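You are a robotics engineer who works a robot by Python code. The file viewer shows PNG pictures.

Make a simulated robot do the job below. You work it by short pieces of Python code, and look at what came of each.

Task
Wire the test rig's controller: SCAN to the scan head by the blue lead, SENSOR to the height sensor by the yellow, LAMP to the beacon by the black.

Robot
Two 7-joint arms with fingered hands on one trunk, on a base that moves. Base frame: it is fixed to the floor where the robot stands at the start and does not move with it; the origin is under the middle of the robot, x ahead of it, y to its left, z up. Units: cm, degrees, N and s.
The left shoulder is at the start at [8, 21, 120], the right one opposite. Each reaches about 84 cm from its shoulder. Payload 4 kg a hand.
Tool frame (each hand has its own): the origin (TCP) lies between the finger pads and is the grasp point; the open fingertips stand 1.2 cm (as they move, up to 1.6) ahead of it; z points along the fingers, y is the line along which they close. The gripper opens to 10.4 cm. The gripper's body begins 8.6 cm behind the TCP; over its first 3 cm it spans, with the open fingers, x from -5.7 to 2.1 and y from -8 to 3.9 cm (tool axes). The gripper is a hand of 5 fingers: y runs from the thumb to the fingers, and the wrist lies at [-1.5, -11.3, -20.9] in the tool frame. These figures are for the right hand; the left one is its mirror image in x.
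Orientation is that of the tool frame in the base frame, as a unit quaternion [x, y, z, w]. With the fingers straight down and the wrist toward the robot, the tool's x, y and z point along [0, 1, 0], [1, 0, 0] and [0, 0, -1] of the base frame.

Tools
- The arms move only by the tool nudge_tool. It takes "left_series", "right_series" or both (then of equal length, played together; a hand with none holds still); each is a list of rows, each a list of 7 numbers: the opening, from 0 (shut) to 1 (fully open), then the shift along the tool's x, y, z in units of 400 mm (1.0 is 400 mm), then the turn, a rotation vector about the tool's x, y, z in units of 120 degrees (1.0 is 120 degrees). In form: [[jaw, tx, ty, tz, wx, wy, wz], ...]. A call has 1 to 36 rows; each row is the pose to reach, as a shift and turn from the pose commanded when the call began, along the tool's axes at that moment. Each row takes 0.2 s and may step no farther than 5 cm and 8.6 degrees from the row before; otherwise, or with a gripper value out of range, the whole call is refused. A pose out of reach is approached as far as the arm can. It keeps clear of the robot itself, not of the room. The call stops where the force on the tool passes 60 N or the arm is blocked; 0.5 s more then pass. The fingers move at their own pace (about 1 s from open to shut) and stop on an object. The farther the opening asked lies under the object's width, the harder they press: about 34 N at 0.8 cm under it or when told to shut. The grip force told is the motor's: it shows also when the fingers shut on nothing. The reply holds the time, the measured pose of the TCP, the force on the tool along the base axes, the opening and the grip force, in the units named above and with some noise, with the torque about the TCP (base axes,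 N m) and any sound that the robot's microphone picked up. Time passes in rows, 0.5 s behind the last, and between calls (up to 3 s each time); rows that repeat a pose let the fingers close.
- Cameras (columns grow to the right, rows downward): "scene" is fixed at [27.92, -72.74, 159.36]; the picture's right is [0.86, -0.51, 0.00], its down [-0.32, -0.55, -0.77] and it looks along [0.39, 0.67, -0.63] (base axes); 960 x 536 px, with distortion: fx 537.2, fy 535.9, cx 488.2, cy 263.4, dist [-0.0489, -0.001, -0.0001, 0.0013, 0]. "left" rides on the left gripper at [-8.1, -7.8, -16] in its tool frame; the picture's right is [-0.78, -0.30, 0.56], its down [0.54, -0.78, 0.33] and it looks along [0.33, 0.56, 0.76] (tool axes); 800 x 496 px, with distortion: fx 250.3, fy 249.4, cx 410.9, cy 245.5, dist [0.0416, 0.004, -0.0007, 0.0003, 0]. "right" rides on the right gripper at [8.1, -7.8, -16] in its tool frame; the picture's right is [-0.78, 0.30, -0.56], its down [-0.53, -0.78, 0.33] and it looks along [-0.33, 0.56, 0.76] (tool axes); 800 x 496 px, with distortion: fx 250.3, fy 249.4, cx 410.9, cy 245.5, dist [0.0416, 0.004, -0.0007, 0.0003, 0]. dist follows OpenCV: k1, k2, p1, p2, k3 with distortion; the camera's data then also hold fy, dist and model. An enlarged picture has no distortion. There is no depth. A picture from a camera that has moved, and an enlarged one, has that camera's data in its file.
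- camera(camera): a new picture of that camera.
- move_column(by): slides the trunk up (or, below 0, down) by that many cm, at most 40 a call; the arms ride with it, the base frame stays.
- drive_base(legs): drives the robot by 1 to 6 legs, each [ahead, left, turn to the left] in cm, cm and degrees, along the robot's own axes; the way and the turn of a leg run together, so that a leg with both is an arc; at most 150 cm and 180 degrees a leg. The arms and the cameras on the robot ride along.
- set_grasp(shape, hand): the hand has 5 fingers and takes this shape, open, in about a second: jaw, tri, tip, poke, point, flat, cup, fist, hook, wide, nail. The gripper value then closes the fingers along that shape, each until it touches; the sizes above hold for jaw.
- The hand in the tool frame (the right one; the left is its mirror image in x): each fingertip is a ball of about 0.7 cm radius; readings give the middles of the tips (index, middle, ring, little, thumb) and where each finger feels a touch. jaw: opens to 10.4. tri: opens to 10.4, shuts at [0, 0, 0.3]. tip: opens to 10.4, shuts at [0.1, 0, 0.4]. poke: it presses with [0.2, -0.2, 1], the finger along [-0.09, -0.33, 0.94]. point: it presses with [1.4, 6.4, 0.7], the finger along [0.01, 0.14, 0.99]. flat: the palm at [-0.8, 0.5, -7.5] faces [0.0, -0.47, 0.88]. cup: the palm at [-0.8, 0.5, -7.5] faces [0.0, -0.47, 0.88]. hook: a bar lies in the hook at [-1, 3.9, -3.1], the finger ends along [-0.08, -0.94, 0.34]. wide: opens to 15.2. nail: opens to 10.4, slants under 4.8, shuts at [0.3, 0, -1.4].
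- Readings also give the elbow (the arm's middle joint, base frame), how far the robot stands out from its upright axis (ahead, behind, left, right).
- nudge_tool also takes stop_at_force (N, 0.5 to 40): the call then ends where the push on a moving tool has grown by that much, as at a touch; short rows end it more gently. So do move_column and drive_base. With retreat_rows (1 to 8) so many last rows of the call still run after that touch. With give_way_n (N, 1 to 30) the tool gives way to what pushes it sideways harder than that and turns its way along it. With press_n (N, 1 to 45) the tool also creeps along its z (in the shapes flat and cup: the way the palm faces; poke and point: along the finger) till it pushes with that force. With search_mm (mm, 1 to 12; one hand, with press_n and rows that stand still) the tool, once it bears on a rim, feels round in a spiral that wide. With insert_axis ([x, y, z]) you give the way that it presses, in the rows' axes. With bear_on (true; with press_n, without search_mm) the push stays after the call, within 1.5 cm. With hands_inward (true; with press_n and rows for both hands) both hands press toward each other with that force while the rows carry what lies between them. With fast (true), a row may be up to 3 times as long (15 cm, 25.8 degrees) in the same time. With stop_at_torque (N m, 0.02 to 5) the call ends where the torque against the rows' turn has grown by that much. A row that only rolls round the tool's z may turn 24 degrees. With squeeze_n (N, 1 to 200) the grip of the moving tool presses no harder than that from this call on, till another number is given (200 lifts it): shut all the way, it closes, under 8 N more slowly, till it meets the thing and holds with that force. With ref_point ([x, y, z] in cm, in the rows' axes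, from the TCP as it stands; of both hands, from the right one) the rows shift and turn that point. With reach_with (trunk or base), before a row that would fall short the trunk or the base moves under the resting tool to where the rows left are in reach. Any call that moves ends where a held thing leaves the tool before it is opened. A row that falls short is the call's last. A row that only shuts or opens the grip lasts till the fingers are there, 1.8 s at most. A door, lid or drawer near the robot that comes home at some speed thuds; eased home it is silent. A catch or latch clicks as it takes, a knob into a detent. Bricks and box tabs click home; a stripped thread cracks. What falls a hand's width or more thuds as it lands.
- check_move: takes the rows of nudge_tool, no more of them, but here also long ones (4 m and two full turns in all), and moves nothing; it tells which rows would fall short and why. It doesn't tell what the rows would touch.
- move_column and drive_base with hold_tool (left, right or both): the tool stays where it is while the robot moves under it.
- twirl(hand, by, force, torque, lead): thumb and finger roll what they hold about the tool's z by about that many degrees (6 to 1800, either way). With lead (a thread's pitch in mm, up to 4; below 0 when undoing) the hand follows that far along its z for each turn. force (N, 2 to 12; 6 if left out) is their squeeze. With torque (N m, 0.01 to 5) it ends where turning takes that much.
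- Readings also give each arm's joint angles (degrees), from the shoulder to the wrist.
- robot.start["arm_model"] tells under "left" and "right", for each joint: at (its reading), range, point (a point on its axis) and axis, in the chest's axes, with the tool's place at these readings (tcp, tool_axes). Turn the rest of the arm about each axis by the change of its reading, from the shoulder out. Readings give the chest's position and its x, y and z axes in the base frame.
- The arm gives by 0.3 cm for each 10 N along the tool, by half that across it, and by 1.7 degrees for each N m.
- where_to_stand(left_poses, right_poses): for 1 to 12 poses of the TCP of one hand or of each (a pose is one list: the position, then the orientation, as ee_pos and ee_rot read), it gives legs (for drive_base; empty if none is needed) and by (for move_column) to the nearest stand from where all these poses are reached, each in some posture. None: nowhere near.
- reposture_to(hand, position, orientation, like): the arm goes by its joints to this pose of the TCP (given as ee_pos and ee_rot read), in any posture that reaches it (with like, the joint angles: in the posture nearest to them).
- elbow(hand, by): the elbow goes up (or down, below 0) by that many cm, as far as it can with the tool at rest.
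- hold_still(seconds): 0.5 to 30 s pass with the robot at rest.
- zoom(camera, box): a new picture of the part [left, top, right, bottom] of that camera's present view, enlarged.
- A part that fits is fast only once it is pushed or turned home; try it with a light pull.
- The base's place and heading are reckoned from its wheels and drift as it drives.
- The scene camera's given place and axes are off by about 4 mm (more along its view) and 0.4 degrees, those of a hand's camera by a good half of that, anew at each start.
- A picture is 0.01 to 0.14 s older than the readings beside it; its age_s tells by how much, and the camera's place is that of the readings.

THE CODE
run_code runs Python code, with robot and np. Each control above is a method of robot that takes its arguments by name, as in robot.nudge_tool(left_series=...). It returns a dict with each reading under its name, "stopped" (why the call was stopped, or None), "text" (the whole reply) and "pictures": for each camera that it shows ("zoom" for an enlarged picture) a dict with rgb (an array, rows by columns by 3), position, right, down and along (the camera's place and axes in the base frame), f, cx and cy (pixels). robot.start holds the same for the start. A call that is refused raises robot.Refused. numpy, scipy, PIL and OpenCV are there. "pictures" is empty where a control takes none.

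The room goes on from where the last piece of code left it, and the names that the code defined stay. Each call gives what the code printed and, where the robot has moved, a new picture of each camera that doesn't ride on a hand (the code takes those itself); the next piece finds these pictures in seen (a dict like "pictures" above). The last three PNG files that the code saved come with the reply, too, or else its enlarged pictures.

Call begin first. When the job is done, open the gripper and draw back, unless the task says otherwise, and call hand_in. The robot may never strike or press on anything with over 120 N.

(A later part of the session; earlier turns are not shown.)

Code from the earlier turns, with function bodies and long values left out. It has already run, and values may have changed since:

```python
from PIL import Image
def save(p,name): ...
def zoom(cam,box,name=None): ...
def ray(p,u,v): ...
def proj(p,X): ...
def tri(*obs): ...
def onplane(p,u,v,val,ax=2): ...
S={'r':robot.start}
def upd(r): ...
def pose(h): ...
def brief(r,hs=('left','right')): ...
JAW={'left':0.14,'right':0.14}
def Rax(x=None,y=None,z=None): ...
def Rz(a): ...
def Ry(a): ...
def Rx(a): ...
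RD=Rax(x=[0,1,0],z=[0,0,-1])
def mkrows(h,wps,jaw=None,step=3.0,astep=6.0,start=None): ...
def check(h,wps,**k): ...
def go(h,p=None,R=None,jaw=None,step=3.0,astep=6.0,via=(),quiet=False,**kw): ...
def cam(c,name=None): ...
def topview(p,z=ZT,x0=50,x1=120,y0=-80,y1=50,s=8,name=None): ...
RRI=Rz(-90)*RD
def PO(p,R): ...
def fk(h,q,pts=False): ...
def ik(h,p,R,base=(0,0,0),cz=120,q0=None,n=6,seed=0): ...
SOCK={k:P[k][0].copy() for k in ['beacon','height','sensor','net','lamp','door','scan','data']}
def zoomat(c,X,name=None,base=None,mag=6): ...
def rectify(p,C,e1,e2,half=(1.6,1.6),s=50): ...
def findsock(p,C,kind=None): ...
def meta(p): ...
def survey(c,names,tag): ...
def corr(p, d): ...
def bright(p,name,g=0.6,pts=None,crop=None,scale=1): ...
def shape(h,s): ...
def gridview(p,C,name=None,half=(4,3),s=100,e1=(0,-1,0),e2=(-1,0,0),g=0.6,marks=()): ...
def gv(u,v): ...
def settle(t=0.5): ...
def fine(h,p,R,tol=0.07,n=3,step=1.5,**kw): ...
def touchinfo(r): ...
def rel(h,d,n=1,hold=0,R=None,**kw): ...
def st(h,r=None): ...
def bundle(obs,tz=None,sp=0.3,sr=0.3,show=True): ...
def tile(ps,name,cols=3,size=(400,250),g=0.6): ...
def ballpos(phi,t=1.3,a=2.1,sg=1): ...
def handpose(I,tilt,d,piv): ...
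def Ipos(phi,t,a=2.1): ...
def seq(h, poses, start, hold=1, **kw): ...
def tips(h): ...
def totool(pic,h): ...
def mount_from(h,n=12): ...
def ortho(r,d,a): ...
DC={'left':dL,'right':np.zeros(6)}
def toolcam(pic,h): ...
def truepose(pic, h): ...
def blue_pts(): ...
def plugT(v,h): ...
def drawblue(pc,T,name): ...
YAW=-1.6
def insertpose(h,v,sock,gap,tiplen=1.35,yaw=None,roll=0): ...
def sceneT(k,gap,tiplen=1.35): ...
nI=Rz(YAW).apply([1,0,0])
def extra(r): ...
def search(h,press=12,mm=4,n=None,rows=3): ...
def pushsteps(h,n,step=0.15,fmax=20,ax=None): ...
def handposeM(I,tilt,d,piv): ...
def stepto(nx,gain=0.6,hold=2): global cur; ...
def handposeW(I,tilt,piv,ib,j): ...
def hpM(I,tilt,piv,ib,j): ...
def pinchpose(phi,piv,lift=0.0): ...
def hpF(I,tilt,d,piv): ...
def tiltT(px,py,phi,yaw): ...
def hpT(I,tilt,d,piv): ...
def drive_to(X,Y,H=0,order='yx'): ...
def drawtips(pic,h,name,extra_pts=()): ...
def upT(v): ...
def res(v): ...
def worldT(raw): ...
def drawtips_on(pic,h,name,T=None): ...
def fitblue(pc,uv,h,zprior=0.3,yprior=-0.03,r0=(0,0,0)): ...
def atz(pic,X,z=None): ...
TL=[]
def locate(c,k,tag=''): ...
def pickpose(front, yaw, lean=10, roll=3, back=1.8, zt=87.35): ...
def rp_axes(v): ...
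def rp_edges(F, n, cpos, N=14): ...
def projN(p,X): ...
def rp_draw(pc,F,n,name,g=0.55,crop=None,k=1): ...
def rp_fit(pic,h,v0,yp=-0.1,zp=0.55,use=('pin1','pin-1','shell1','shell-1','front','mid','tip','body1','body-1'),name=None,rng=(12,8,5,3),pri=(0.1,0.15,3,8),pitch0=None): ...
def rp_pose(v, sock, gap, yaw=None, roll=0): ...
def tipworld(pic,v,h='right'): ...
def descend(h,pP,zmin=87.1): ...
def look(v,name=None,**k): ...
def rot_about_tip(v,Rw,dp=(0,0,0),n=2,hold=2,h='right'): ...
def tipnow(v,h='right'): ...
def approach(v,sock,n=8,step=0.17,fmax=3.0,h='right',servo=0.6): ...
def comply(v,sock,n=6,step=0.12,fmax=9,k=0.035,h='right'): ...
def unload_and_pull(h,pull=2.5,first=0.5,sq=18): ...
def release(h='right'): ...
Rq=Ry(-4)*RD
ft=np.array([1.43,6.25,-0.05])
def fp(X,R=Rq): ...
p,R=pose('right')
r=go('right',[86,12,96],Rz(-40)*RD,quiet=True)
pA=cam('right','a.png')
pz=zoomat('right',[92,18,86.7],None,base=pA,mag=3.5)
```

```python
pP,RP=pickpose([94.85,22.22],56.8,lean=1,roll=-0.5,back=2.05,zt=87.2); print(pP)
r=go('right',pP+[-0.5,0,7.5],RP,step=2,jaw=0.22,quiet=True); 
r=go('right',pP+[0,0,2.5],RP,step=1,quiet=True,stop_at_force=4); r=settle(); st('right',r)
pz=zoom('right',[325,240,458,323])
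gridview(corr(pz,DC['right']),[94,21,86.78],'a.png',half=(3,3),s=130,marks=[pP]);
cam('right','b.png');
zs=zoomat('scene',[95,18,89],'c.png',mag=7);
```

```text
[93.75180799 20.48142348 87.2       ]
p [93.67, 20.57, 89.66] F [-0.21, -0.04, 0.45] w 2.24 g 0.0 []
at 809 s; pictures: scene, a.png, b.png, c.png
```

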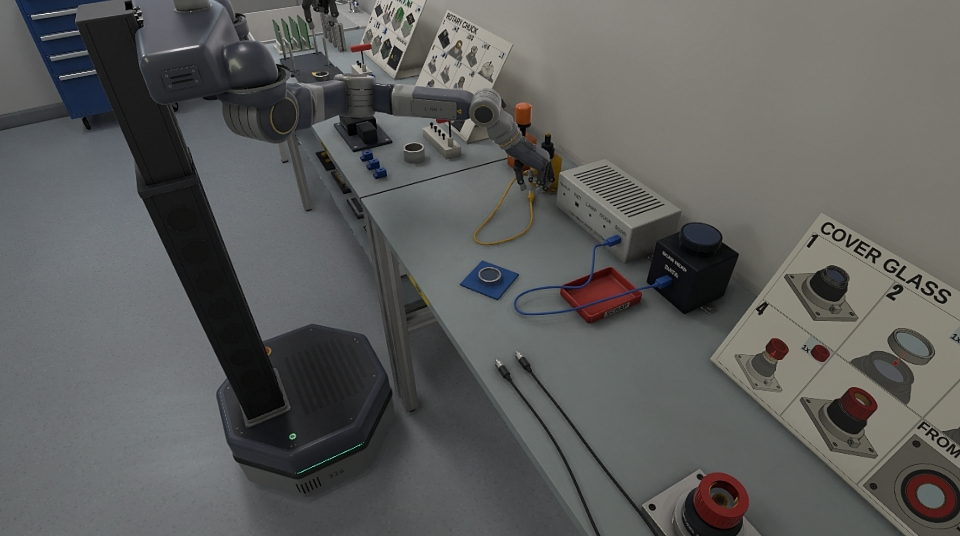

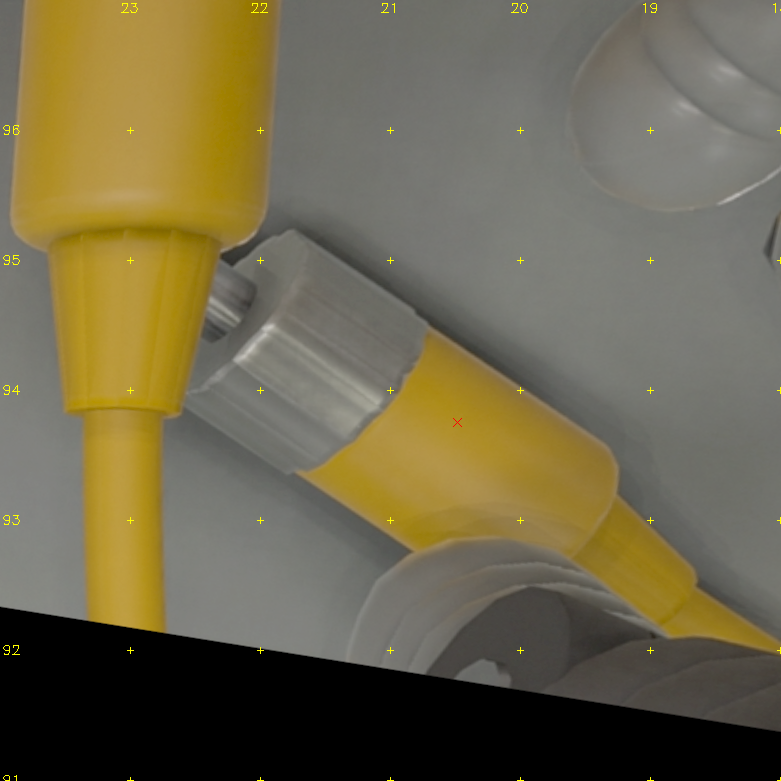

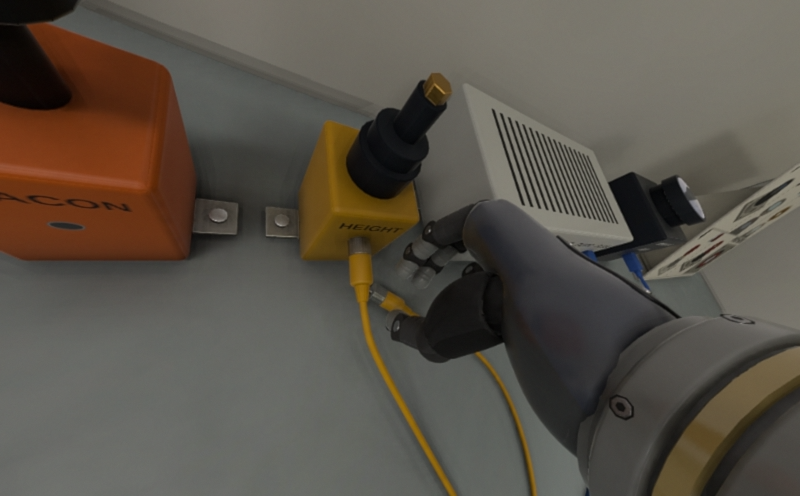

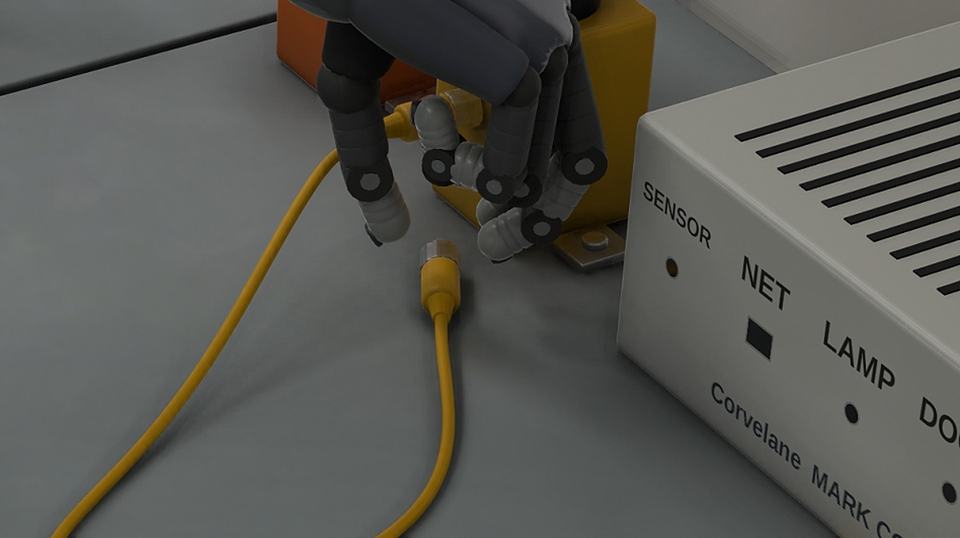

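```python
pP,RP=pickpose([94.62,22.17],57.5,lean=1,roll=-0.5,back=2.0,zt=87.2)
r=descend('right',pP,zmin=87.25)
zP=zoom('right',[325,240,458,323],'b.png')
v=rp_fit(zP,'right',[2.0,0,0.5,0,1],yp=0,zp=pose('right')[0][2]-86.8,pri=(0.5,0.08,5,2),use=('shell1','shell-1','mid','body1','body-1','rear'),rng=(25,18,12,8,5,3),name='c.png')
```

```text
p [93.6, 20.51, 87.69] F [0.03, -0.06, 0.2] w 2.24 g 0.0 []
p [93.47, 20.47, 87.66] F [0.01, -0.08, 0.04] w 2.24 g 0.1 []
p [93.56, 20.45, 87.45] F [0.23, 0.25, -0.03] w 2.24 g 0.1 []
p [93.49, 20.42, 87.37] F [0.06, 0.06, 0.0] w 2.24 g 0.0 []
p [93.74, 20.36, 87.27] F [0.23, -0.11, 1.18] w 2.6 g 0.0 ['right_touch: [-, [-1.32, 1.61, 1.14], -, -, -]']
v [ 2.05 -0.2   0.47  0.28  0.83] tip [ 2.95 -0.19  0.48] axis at x=0 [ 0.   -0.21  0.44]
at 815 s; pictures: scene, b.png, c.png
```

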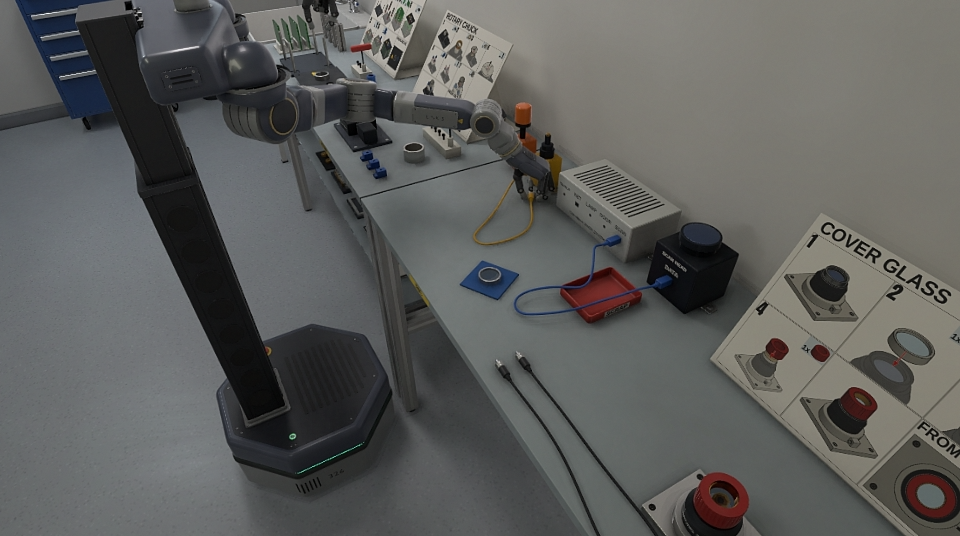

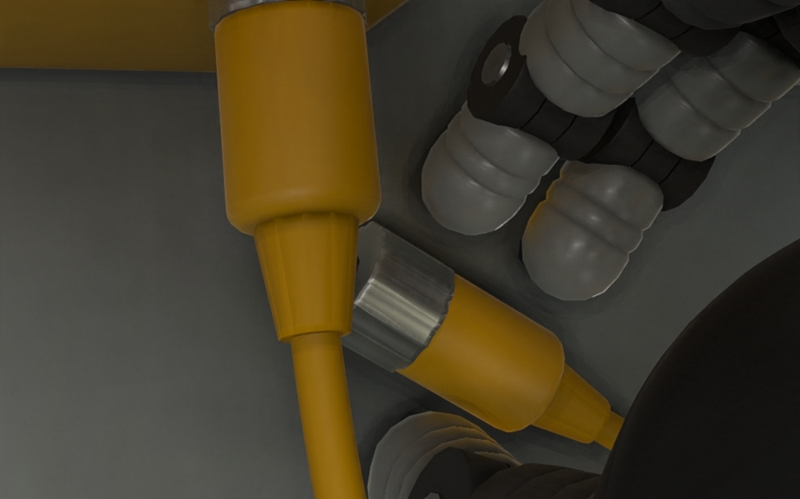

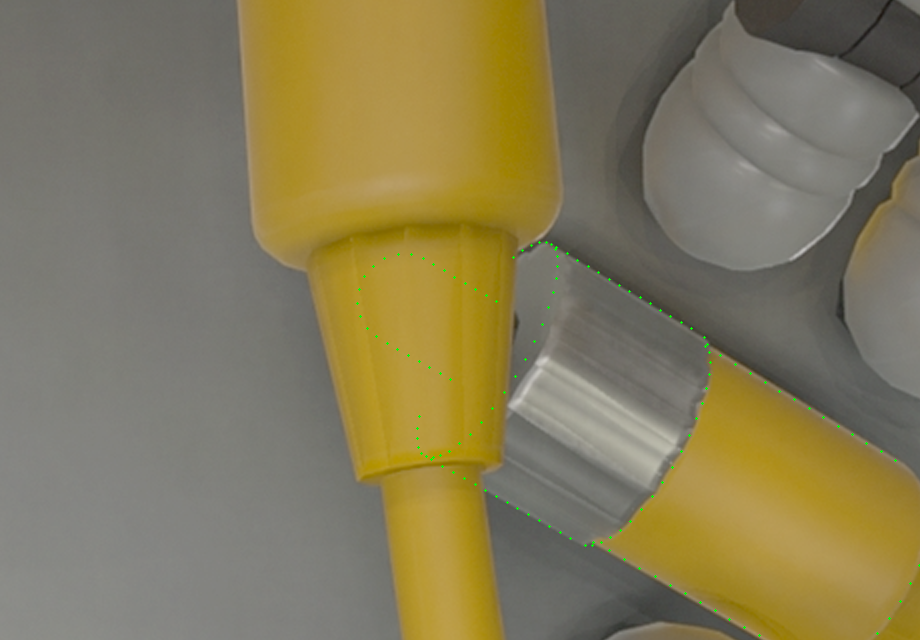

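```python
def close_on(v,front=1.95,h='right'):
    p,R=pose(h); F,n=rp_axes(v); c=F-n*F[0]/n[0]
    JAW[h]=0.16
    r=rel(h,R.apply([F[0]-front,c[1]+0.05,0])+[0,0,-0.08],hold=3,squeeze_n=12); st(h,r); print(r[h+'_fingertips'])
    for i in range(4):
        if r[h+'_mean force'][2]>1.5: break
        r=rel(h,[0,0,-0.08],hold=3); st(h,r)
    JAW[h]=0.0; r=rel(h,[0,0,0],hold=4,squeeze_n=14); st(h,r)
    r=rel(h,[0,0,0.7],n=2,hold=1); st(h,r); print(r[h+'_fingertips'])
close_on(v)
r=rel('right',[-1.6,-3.5,0.3],n=5,hold=1); st('right',r)
v=look([1.95,0,0.5,-2,0],'a.png')
```

```text
p [93.78, 20.64, 87.04] F [0.38, -0.21, 2.41] w 1.55 g 2.7 ['right_touch: [[0.82, 1.03, 0.76], [-0.83, 0.78, 0.43], -, -, [0.1, -0.88, 0.52]]']
[[0.79, 1.34, 0.36], [-0.74, 1.32, 0.36], [-2.49, -0.68, -6.23], [-3.62, -0.71, -6.88], [0.03, -1.25, 0.28]]
p [93.77, 20.63, 87.02] F [0.16, -0.34, 2.67] w 1.44 g 13.7 ['right_touch: [[0.85, 0.93, 0.43], [-0.89, 0.85, 0.37], -, -, [0.12, -0.59, 0.24]]']
p [93.44, 20.82, 87.77] F [0.1, -0.4, -1.2] w 1.4 g 13.8 ['right_touch: [[0.98, 0.82, 0.32], [-0.88, 0.69, 0.43], -, -, [0.01, -0.62, 0.31]]']
[[0.88, 1.41, 0.29], [-0.93, 1.18, 0.32], [-2.48, -0.46, -6.5], [-3.71, -0.57, -7.01], [-0.03, -1.17, 0.25]]
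p [92.14, 17.35, 88.03] F [-0.8, -0.6, -0.9] w 1.4 g 14.0 ['right_touch: [[0.93, 0.75, 0.32], [-0.92, 0.7, 0.35], -, -, [0.19, -0.61, 0.23]]']
v [ 1.9   0.06  0.47 -0.35 -2.37] tip [2.79 0.05 0.43] axis at x=0 [0.   0.07 0.55]
at 820 s; pictures: scene, a.png
```

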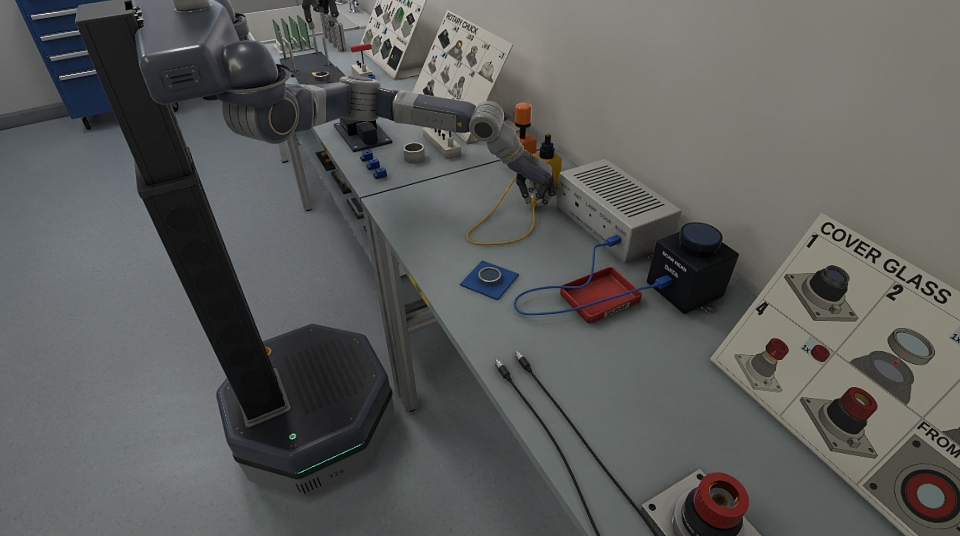

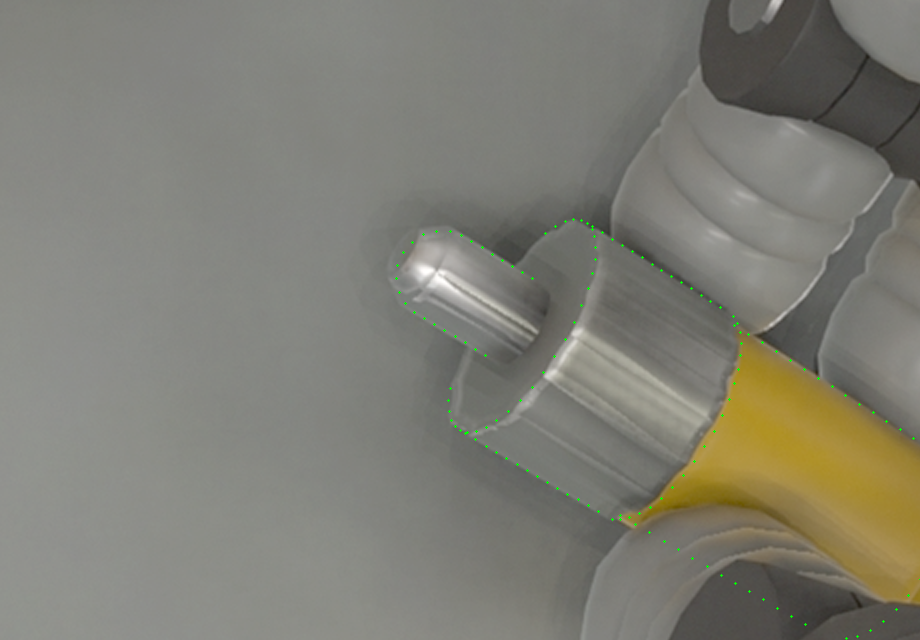

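```python
def rp_pose2(v,sock,gap,lean=2.0):
    # plug's yaw aligned with the socket, hand leaning back by 'lean'
    F,n=rp_axes(v); R=Rz(YAW)*Ry(-lean)*RRI*Rz(-v[3])
    return np.array(sock)-nI*gap-R.apply(F+0.9*n),R
SE=SOCK['sensor']+[0,-0.15,0]
pI,RI=rp_pose2(v,SE,3.0)
r=go('right',pI,RI,step=1.0,astep=4.5,quiet=True); st('right',r)
v=look(v)
pI,RI=rp_pose2(v,SE,0.8)
r=go('right',pI,RI,step=0.6,quiet=True); r=settle(); st('right',r); print(r['right_fingertips'],r['right_joint angles'])
v=look(v,'a.png'); t,nw=tipworld(S['z'],v); print('tip',t.round(2),'dir',nw.round(3),'sock',SE.round(2))
zs=zoomat('scene',[97,12,91],'c.png',mag=10);
```

```text
p [91.32, 11.88, 91.39] F [0.7, 0.4, 0.2] w 1.49 g 14.1 ['right_touch: [[0.88, 0.78, 0.32], [-0.95, 0.74, 0.38], -, -, [0.1, -0.58, 0.34]]']
v [ 1.88  0.21  0.59  3.06 -0.8 ] tip [2.77 0.26 0.57] axis at x=0 [0.   0.11 0.61]
p [93.78, 11.99, 91.48] F [-0.03, -0.17, -0.19] w 1.4 g 13.8 ['right_touch: [[0.88, 0.79, 0.33], [-0.85, 0.62, 0.32], -, -, [0.14, -0.71, 0.27]]']
[[0.81, 1.4, 0.32], [-0.94, 1.1, 0.31], [-2.48, -0.46, -6.5], [-3.71, -0.57, -7.01], [0.09, -1.17, 0.21]] [-18.6, 76.1, 76.3, 44.4, -104.0, -72.7, 70.4]
v [ 1.89  0.11  0.56  2.04 -1.38] tip [2.79 0.14 0.53] axis at x=0 [0.   0.04 0.6 ]
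tip [96.69 11.98 90.91] dir [ 0.998 -0.009  0.061] sock [97.24 11.84 91.06]
at 825 s; pictures: scene, a.png, c.png
```

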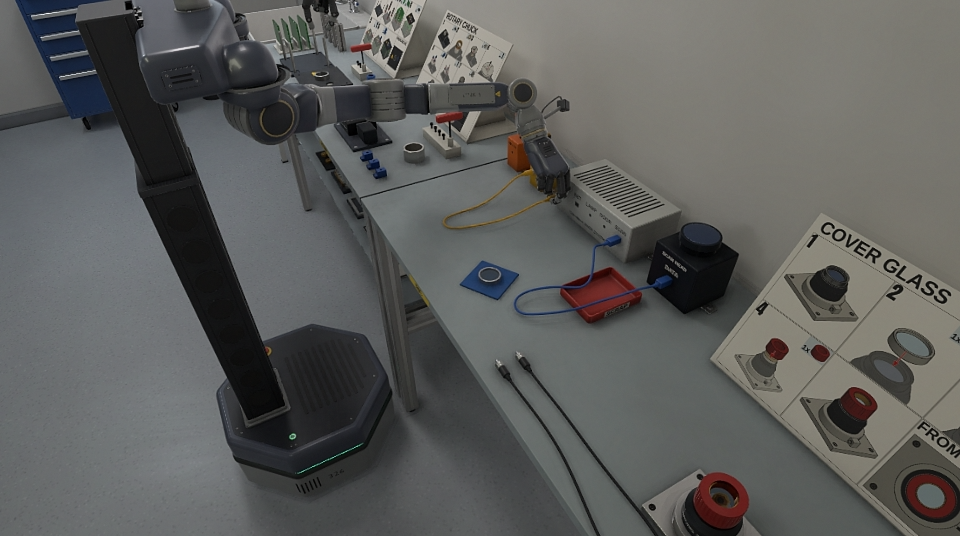

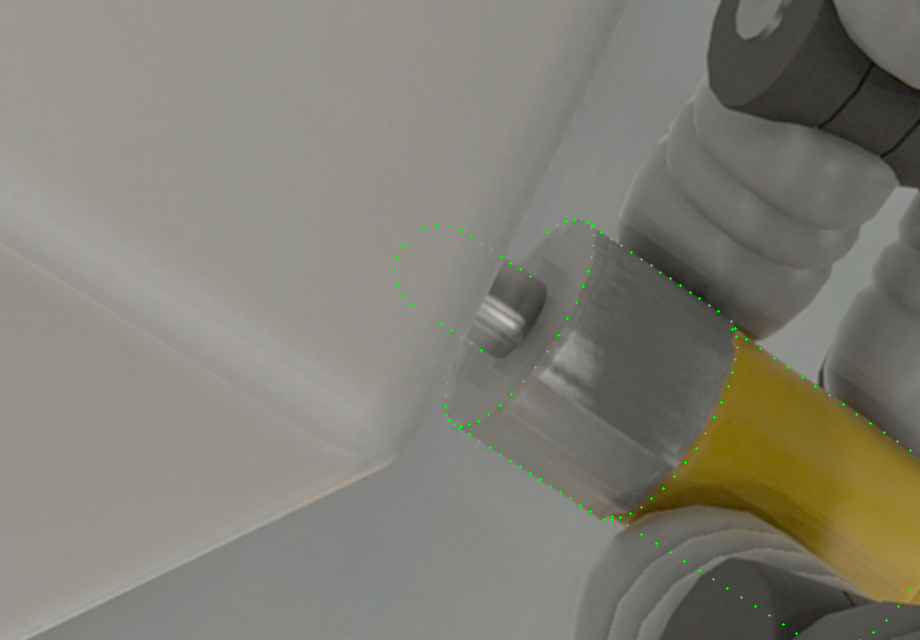

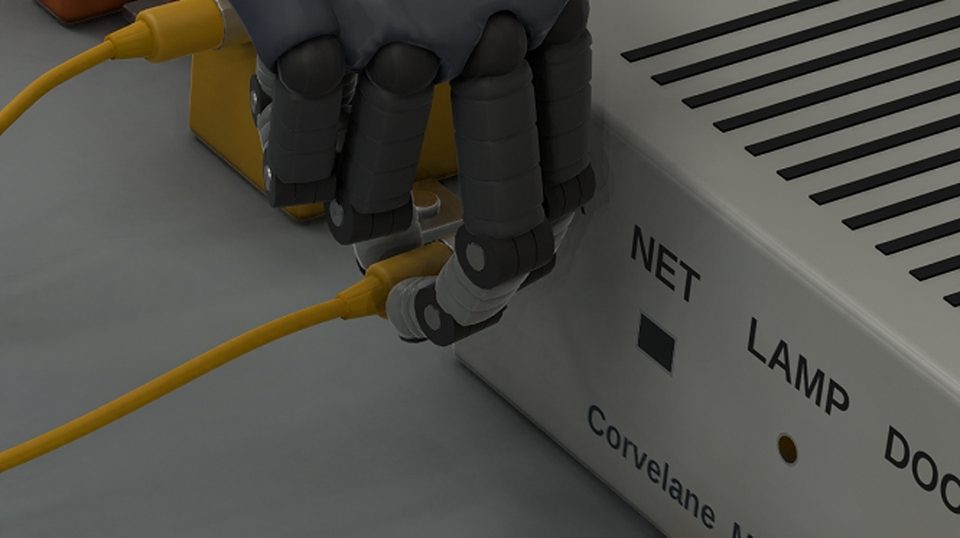

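```python
r=approach(v,SE,servo=0.45,step=0.16)
r=rel('right',[0,0,0],hold=2,squeeze_n=17); st('right',r)
r=comply(v,SE,n=6,step=0.14,fmax=10.5); print(r['right_touch'])
zs=zoomat('scene',[97,12,91],'c.png',mag=10);
```

```text
tip-sock [-0.64  0.13 -0.04] F [ 0.18  0.25 -0.32] 1.35 [[0.76, 0.9, 0.32], [-0.97, 0.72, 0.42], None, None, [0.03, -0.69, 0.27]]
tip-sock [-0.55  0.   -0.14] F [-0.2   0.13 -0.77] 1.35 [[0.72, 0.82, 0.23], [-0.88, 0.68, 0.34], None, None, [0.02, -0.72, 0.28]]
tip-sock [-0.34  0.12  0.09] F [ 0.13  0.1  -0.22] 1.35 [[0.84, 0.9, 0.3], [-0.86, 0.76, 0.46], None, None, [-0.01, -0.74, 0.29]]
tip-sock [-0.3   0.05  0.02] F [-0.03  0.22 -0.14] 1.36 [[0.78, 0.8, 0.36], [-0.75, 0.69, 0.42], None, None, [0.21, -0.71, 0.35]]
tip-sock [ 0.03  0.21 -0.07] F [-0.85  0.02 -0.4 ] 1.36 [[0.82, 0.8, 0.23], [-0.79, 0.64, 0.38], None, None, [0.09, -0.68, 0.37]]
tip-sock [-0.1   0.01  0.11] F [-2.11  0.19 -0.75] 1.35 [[0.82, 0.74, 0.45], [-0.81, 0.71, 0.35], None, None, [0.0, -0.64, 0.45]]
tip-sock [ 0.22 -0.12 -0.  ] F [-3.84  0.48 -1.  ] 1.35 [[0.76, 0.7, 0.39], [-0.87, 0.74, 0.38], None, None, [0.04, -0.73, 0.4]]
p [94.67, 11.84, 91.53] F [-4.16, 0.6, -0.56] w 1.09 g 17.1 ['right_touch: [[0.82, 0.72, 0.5], [-0.93, 0.67, 0.51], -, -, [0.0, -0.65, 0.46]]']
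tip-sock [ 0.37 -0.14  0.04] F [-5.4   0.73  0.13] 1.07 []
tip-sock [ 0.31 -0.06 -0.01] F [-6.52  0.2   0.06] 1.07 []
tip-sock [ 0.5  -0.04  0.06] F [-8.04 -0.15  0.42] 1.08 []
tip-sock [ 0.52 -0.18  0.08] F [-10.51   2.4    0.3 ] 1.04 []
[[0.71, 0.69, 0.5], [-1.05, 0.71, 0.48], None, None, [-0.14, -0.68, 0.35]]
at 836 s; pictures: scene, c.png
```

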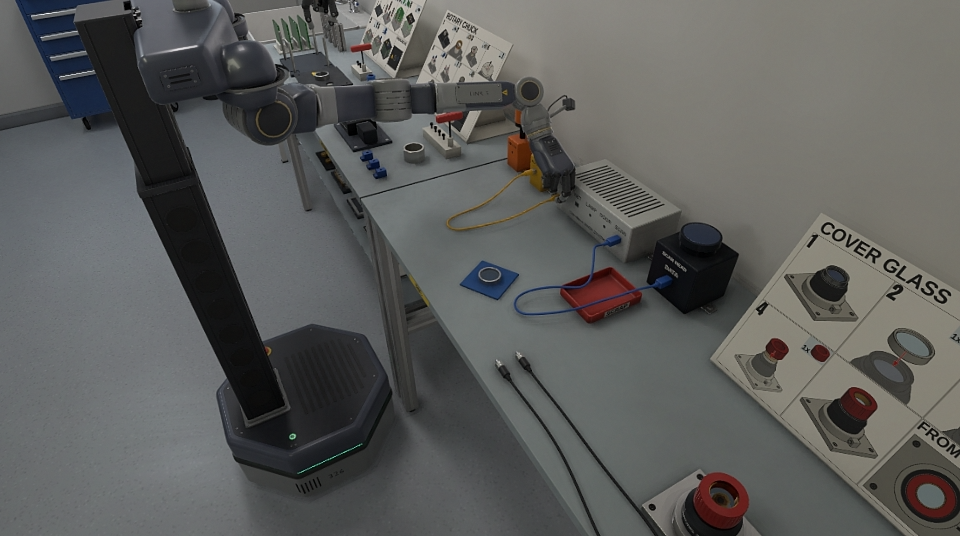

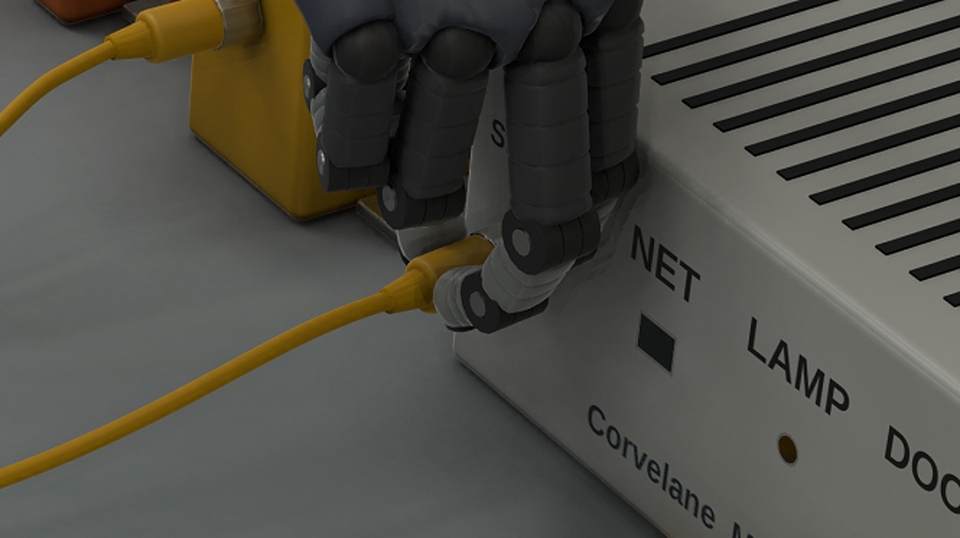

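```python
p,R=pose('right')
r=rel('right',[0,0.05,0],n=2,hold=3,R=Ry(-2.5)); st('right',r)
r=comply(v,SE,n=8,step=0.14,fmax=16); print(r['right_touch'],r['right_moment'])
zs=zoomat('scene',[97,12,91],'c.png',mag=10);
```

```text
p [94.91, 11.81, 91.4] F [-9.09, 0.27, 0.27] w 1.03 g 16.9 ['right_touch: [[0.63, 0.75, 0.48], [-0.94, 0.69, 0.5], -, -, [-0.1, -0.67, 0.41]]']
tip-sock [ 0.62 -0.07  0.15] F [-12.36   0.55   0.67] 1.03 []
tip-sock [ 0.7  -0.16  0.18] F [-13.39   1.06   0.5 ] 1.03 []
tip-sock [ 0.77 -0.05  0.12] F [-14.31   0.52   0.94] 1.02 []
tip-sock [ 1.12 -0.04  0.19] F [-12.72   1.2    1.05] 1.01 ['heard: snap']
[[0.76, 0.58, 0.55], [-1.1, 0.56, 0.55], None, None, [-0.01, -0.74, 0.39]] [0.04, -0.09, -0.06]
at 841 s; pictures: scene, c.png
```

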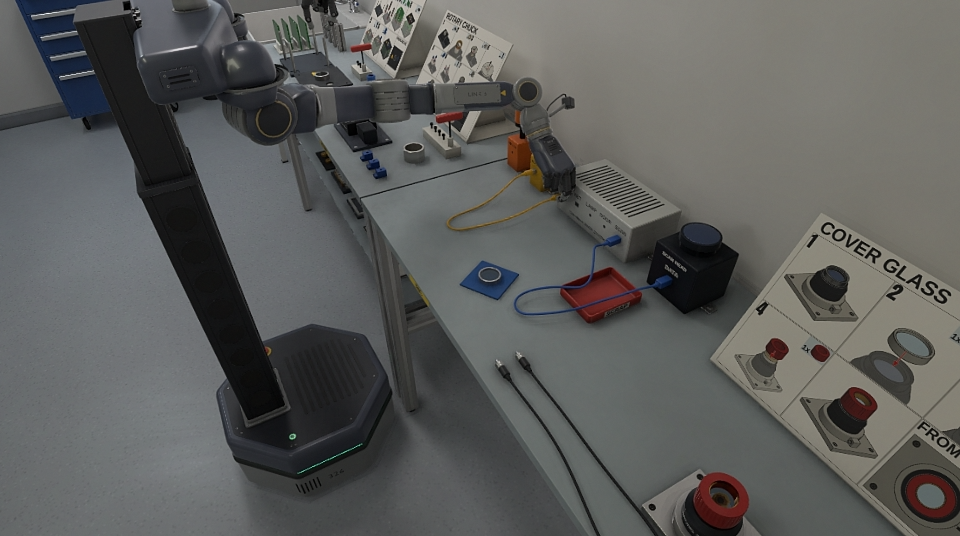

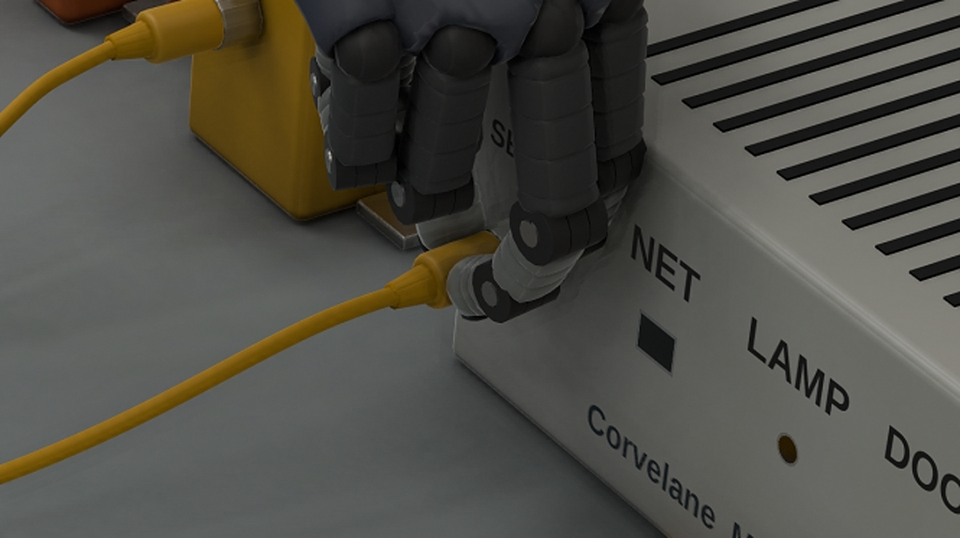

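```python
r=comply(v,SE,n=3,step=0.12,fmax=15.5); print(r['right_touch'],r['right_moment'])
unload_and_pull('right',sq=17)
release()
r=go('right',[88,8,97],Ry(-15)*RRI); settle()
pA=cam('right','a.png')
zoomat('right',SE+[-1.5,0,0],'b.png',base=pA,mag=6)
zs=zoomat('scene',[96,16,90],'c.png',mag=7);
```

```text
tip-sock [ 1.12 -0.04  0.19] F [-13.33   1.37   0.43] 1.01 []
tip-sock [ 1.16 -0.03  0.22] F [-14.2    1.53   0.13] 1.02 []
tip-sock [ 1.27 -0.04  0.22] F [-17.2    1.38   0.46] 1.03 []
[[0.65, 0.56, 0.5], [-1.04, 0.63, 0.44], None, None, [-0.04, -0.7, 0.4]] [0.01, -0.17, -0.18]
p [95.48, 11.87, 91.67] F [-5.74, 0.06, -0.81] w 1.03 g 17.3 ['right_touch: [[0.69, 0.71, 0.53], [-0.9, 0.55, 0.34], -, -, [0.1, -0.68, 0.45]]']
[95.46, 11.88, 91.67] [-3.69, 0.6, 0.02] []
[95.36, 12.05, 91.7] [0.41, -1.12, 1.05] []
[95.36, 12.06, 91.7] [1.12, -1.43, 1.27] []
[95.41, 12.11, 91.61] [2.67, -1.64, 1.29] []
relaxed [95.46, 12.1, 91.63] [-0.08, -0.43, -0.53] []
p [95.38, 12.07, 91.6] F [-2.57, 0.48, 0.03] w 2.65 g 0.0 ['right_touch: [[1.79, 3.69, -3.47], -, -, -, -]']
p [94.83, 12.03, 91.74] F [0.4, -1.0, -0.5] w 2.57 g 0.0 []
p [93.77, 12.02, 95.74] F [0.1, 0.0, 0.1] w 2.54 g 0.1 []
t=854.7 stopped=None
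 right p=[88.06, 7.88, 96.93] q=[0.992, 0.001, 0.129, -0.001] F=[0.0, 0.2, -0.2] M=[0.01, -0.01, 0.02] w=2.54 g=0.1
at 855 s; pictures: scene, a.png, b.png, c.png
```

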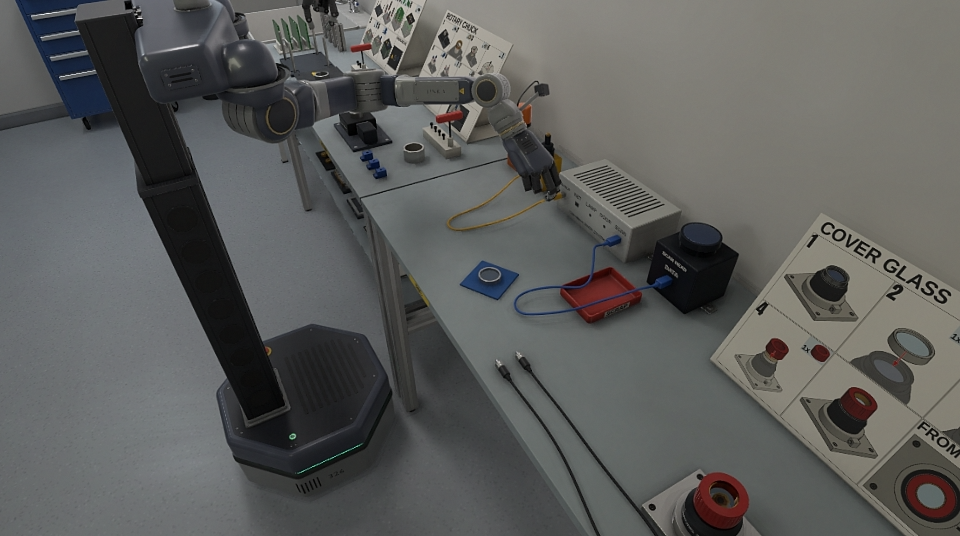

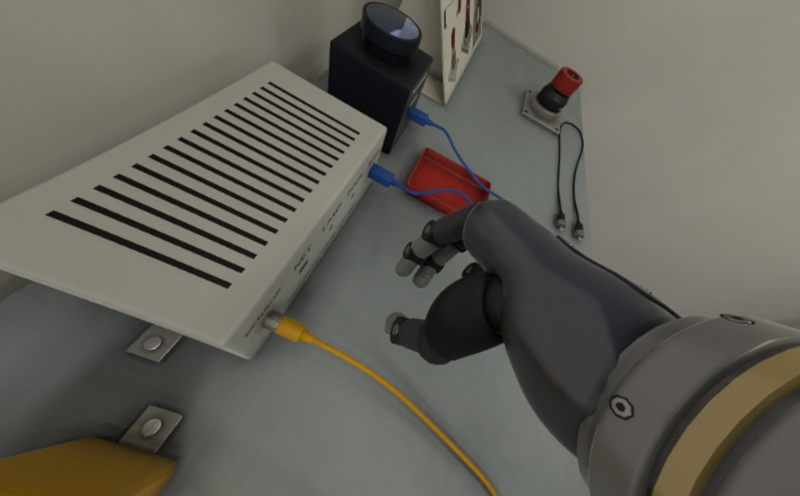

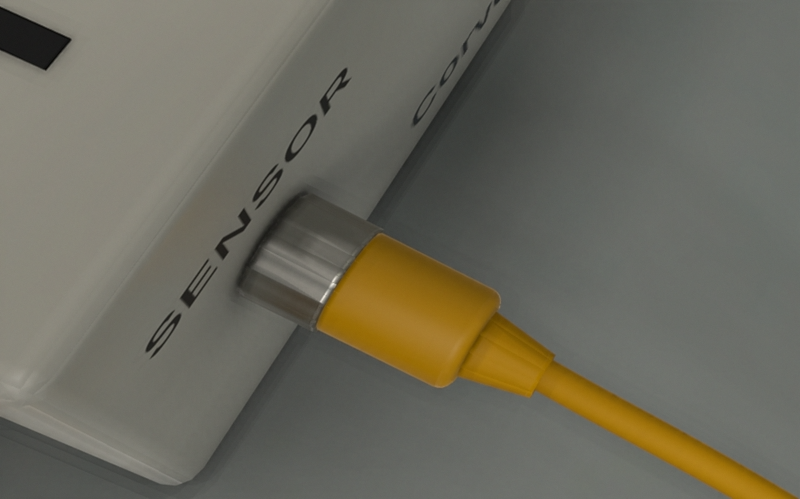

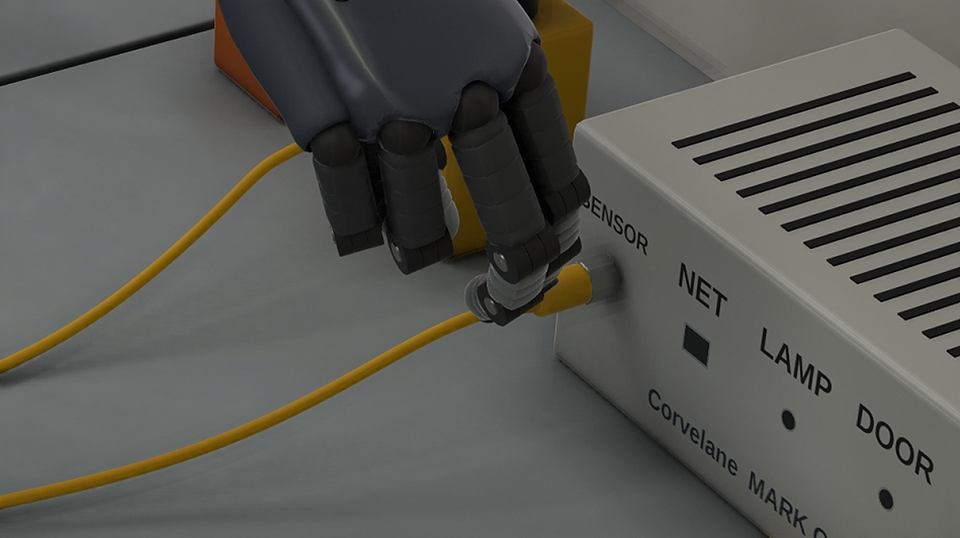

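```python
r=go('right',[86,6,97],Rz(25)*Ry(-22)*RRI,quiet=True); settle()
TL.clear()
for k in ('lamp','door'):
    SOCK[k][2]=91.07
ZS=91.07
Xl=locate('right','lamp'); Xd=locate('right','door')
Image.fromarray(np.hstack(TL)).save('a.png')
qn=S['r']['right_joint angles']; print(qn)
for bx in (8,12,16):
  for by in (-5,3,12):
    print(bx,by,ik('right',(62.5,-22.5,87.2),RD,base=(bx,by,0),cz=119,q0=[-24.0, 83.2, 101.8, 78.1, -43.4, -64.5, -65.2],n=1)[0],ik('right',(62.5,-22.5,112),RD,base=(bx,by,0),cz=125,q0=[-24.0, 83.2, 101.8, 78.1, -43.4, -64.5, -65.2],n=1)[0])
topview(seen['scene'],x0=50,x1=110,y0=-70,y1=45,s=8,name='b.png');
```

```text
lamp on face plane [96.89  2.07 91.32] at z [97.03  1.95 91.07] [0.7  0.68]
door on face plane [96.99 -3.23 90.89] at z [96.89 -3.1  91.07] [0.72 0.7 ]
[-26.1, 80.2, 89.1, 94.4, -56.4, -55.8, -2.8]
8 -5 (0.0, 48, [-54.0, 61.0, 87.0, 96.0, -37.0, -67.0, -44.0], [29.0, -4.0, 104.0]) (0.0, 34, [-51.0, 90.0, 73.0, 98.0, -66.0, -81.0, -45.0], [33.0, -2.0, 124.0])
8 3 (0.0, 41, [-41.0, 60.0, 86.0, 95.0, -31.0, -74.0, -54.0], [34.0, 0.0, 104.0]) (0.0, 31, [-38.0, 92.0, 76.0, 97.0, -63.0, -84.0, -57.0], [38.0, 2.0, 126.0])
8 12 (0.0, 38, [-24.0, 63.0, 86.0, 89.0, -30.0, -77.0, -66.0], [39.0, 4.0, 105.0]) (0.0, 28, [-22.0, 94.0, 78.0, 91.0, -60.0, -87.0, -66.0], [43.0, 4.0, 127.0])
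12 -5 (0.0, 42, [-61.0, 56.0, 89.0, 105.0, -33.0, -71.0, -43.0], [30.0, -3.0, 102.0]) (0.0, 33, [-56.0, 91.0, 73.0, 107.0, -67.0, -82.0, -50.0], [35.0, -0.0, 125.0])
12 3 (0.0, 39, [-46.0, 59.0, 91.0, 104.0, -29.0, -76.0, -59.0], [36.0, 2.0, 104.0]) (0.0, 29, [-42.0, 94.0, 76.0, 106.0, -65.0, -86.0, -63.0], [41.0, 3.0, 127.0])
12 12 (0.0, 35, [-27.0, 65.0, 92.0, 98.0, -30.0, -80.0, -74.0], [43.0, 5.0, 106.0]) (0.0, 25, [-25.0, 97.0, 79.0, 100.0, -63.0, -90.0, -73.0], [46.0, 5.0, 128.0])
16 -5 (0.0, 34, [-67.0, 59.0, 97.0, 113.0, -32.0, -71.0, -50.0], [32.0, -1.0, 104.0]) (0.0, 31, [-61.0, 92.0, 72.0, 116.0, -70.0, -83.0, -54.0], [37.0, 1.0, 125.0])
16 3 (0.0, 35, [-50.0, 61.0, 97.0, 112.0, -27.0, -78.0, -65.0], [39.0, 3.0, 105.0]) (0.0, 28, [-45.0, 96.0, 75.0, 114.0, -67.0, -87.0, -68.0], [43.0, 5.0, 128.0])
16 12 (0.0, 32, [-28.0, 67.0, 97.0, 106.0, -29.0, -83.0, -81.0], [47.0, 6.0, 108.0]) (0.0, 23, [-26.0, 99.0, 79.0, 108.0, -65.0, -92.0, -80.0], [49.0, 6.0, 129.0])
at 857 s; pictures: scene, a.png, b.png
```

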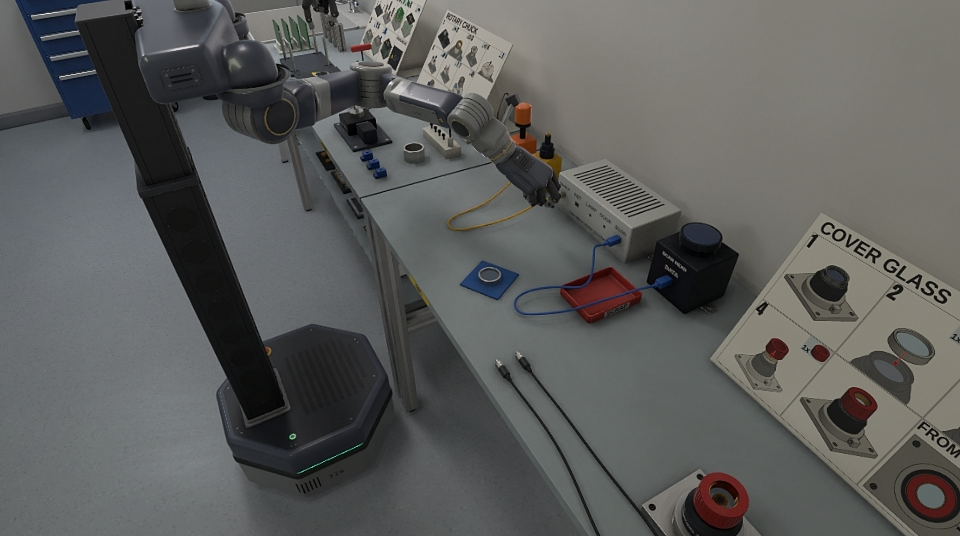

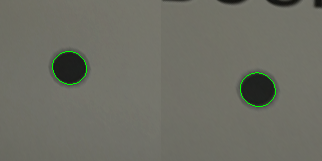

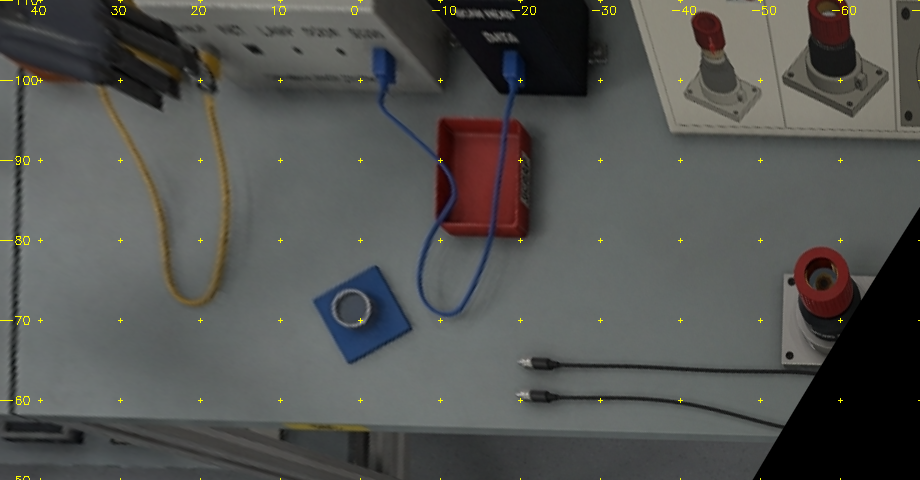

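```python
SOCK['lamp']=Xl.copy(); SOCK['door']=Xd.copy(); SOCK47={k:np.array(v_) for k,v_ in SOCK.items()}
r=go('right',[80,20,106],RD); print(r['right_joint angles'],r['right_elbow'])
r=drive_to(10,-1,order='xy'); settle()
print(pose('right')[0],pose('left')[0])
r=go('right',[58,-26,97],Ry(5)*RD); settle(); print(r['right_joint angles'],r['right_elbow'])
pA=cam('right','a.png')
pz=zoomat('right',[61,-22.5,86.7],'b.png',base=pA,mag=5)
gridview(corr(pz,DC['right']),[61,-22.5,86.78],'c.png',half=(5,4.5),s=90);
```

```text
t=859.9 stopped=None
 right p=[80.11, 19.97, 106.05] q=[0.706, 0.708, 0.001, 0.004] F=[-0.7, 0.1, 0.3] M=[-0.02, 0.01, 0.01] w=2.54 g=0.1
[-36.7, 86.7, 70.5, 106.3, -57.6, -93.7, -62.2] [60.4, 45.59, 116.82]
[10.53, -0.33, -0.1] [11.03, -0.22, 119.32] [56.5, 27.0, 56.7, 33.5] None []
[ 61.36 -27.61 105.91] [ 47.07  40.31 116.1 ]
t=866.1 stopped=None
 right p=[57.93, -25.75, 97.21] q=[0.708, 0.705, -0.032, -0.031] F=[-0.5, 0.0, 0.4] M=[-0.02, -0.01, -0.01] w=2.54 g=0.0
[-43.7, 75.9, 80.9, 112.4, -51.0, -89.5, -62.9] [38.28, 0.44, 111.62]
at 867 s; pictures: scene, a.png, b.png, c.png
```

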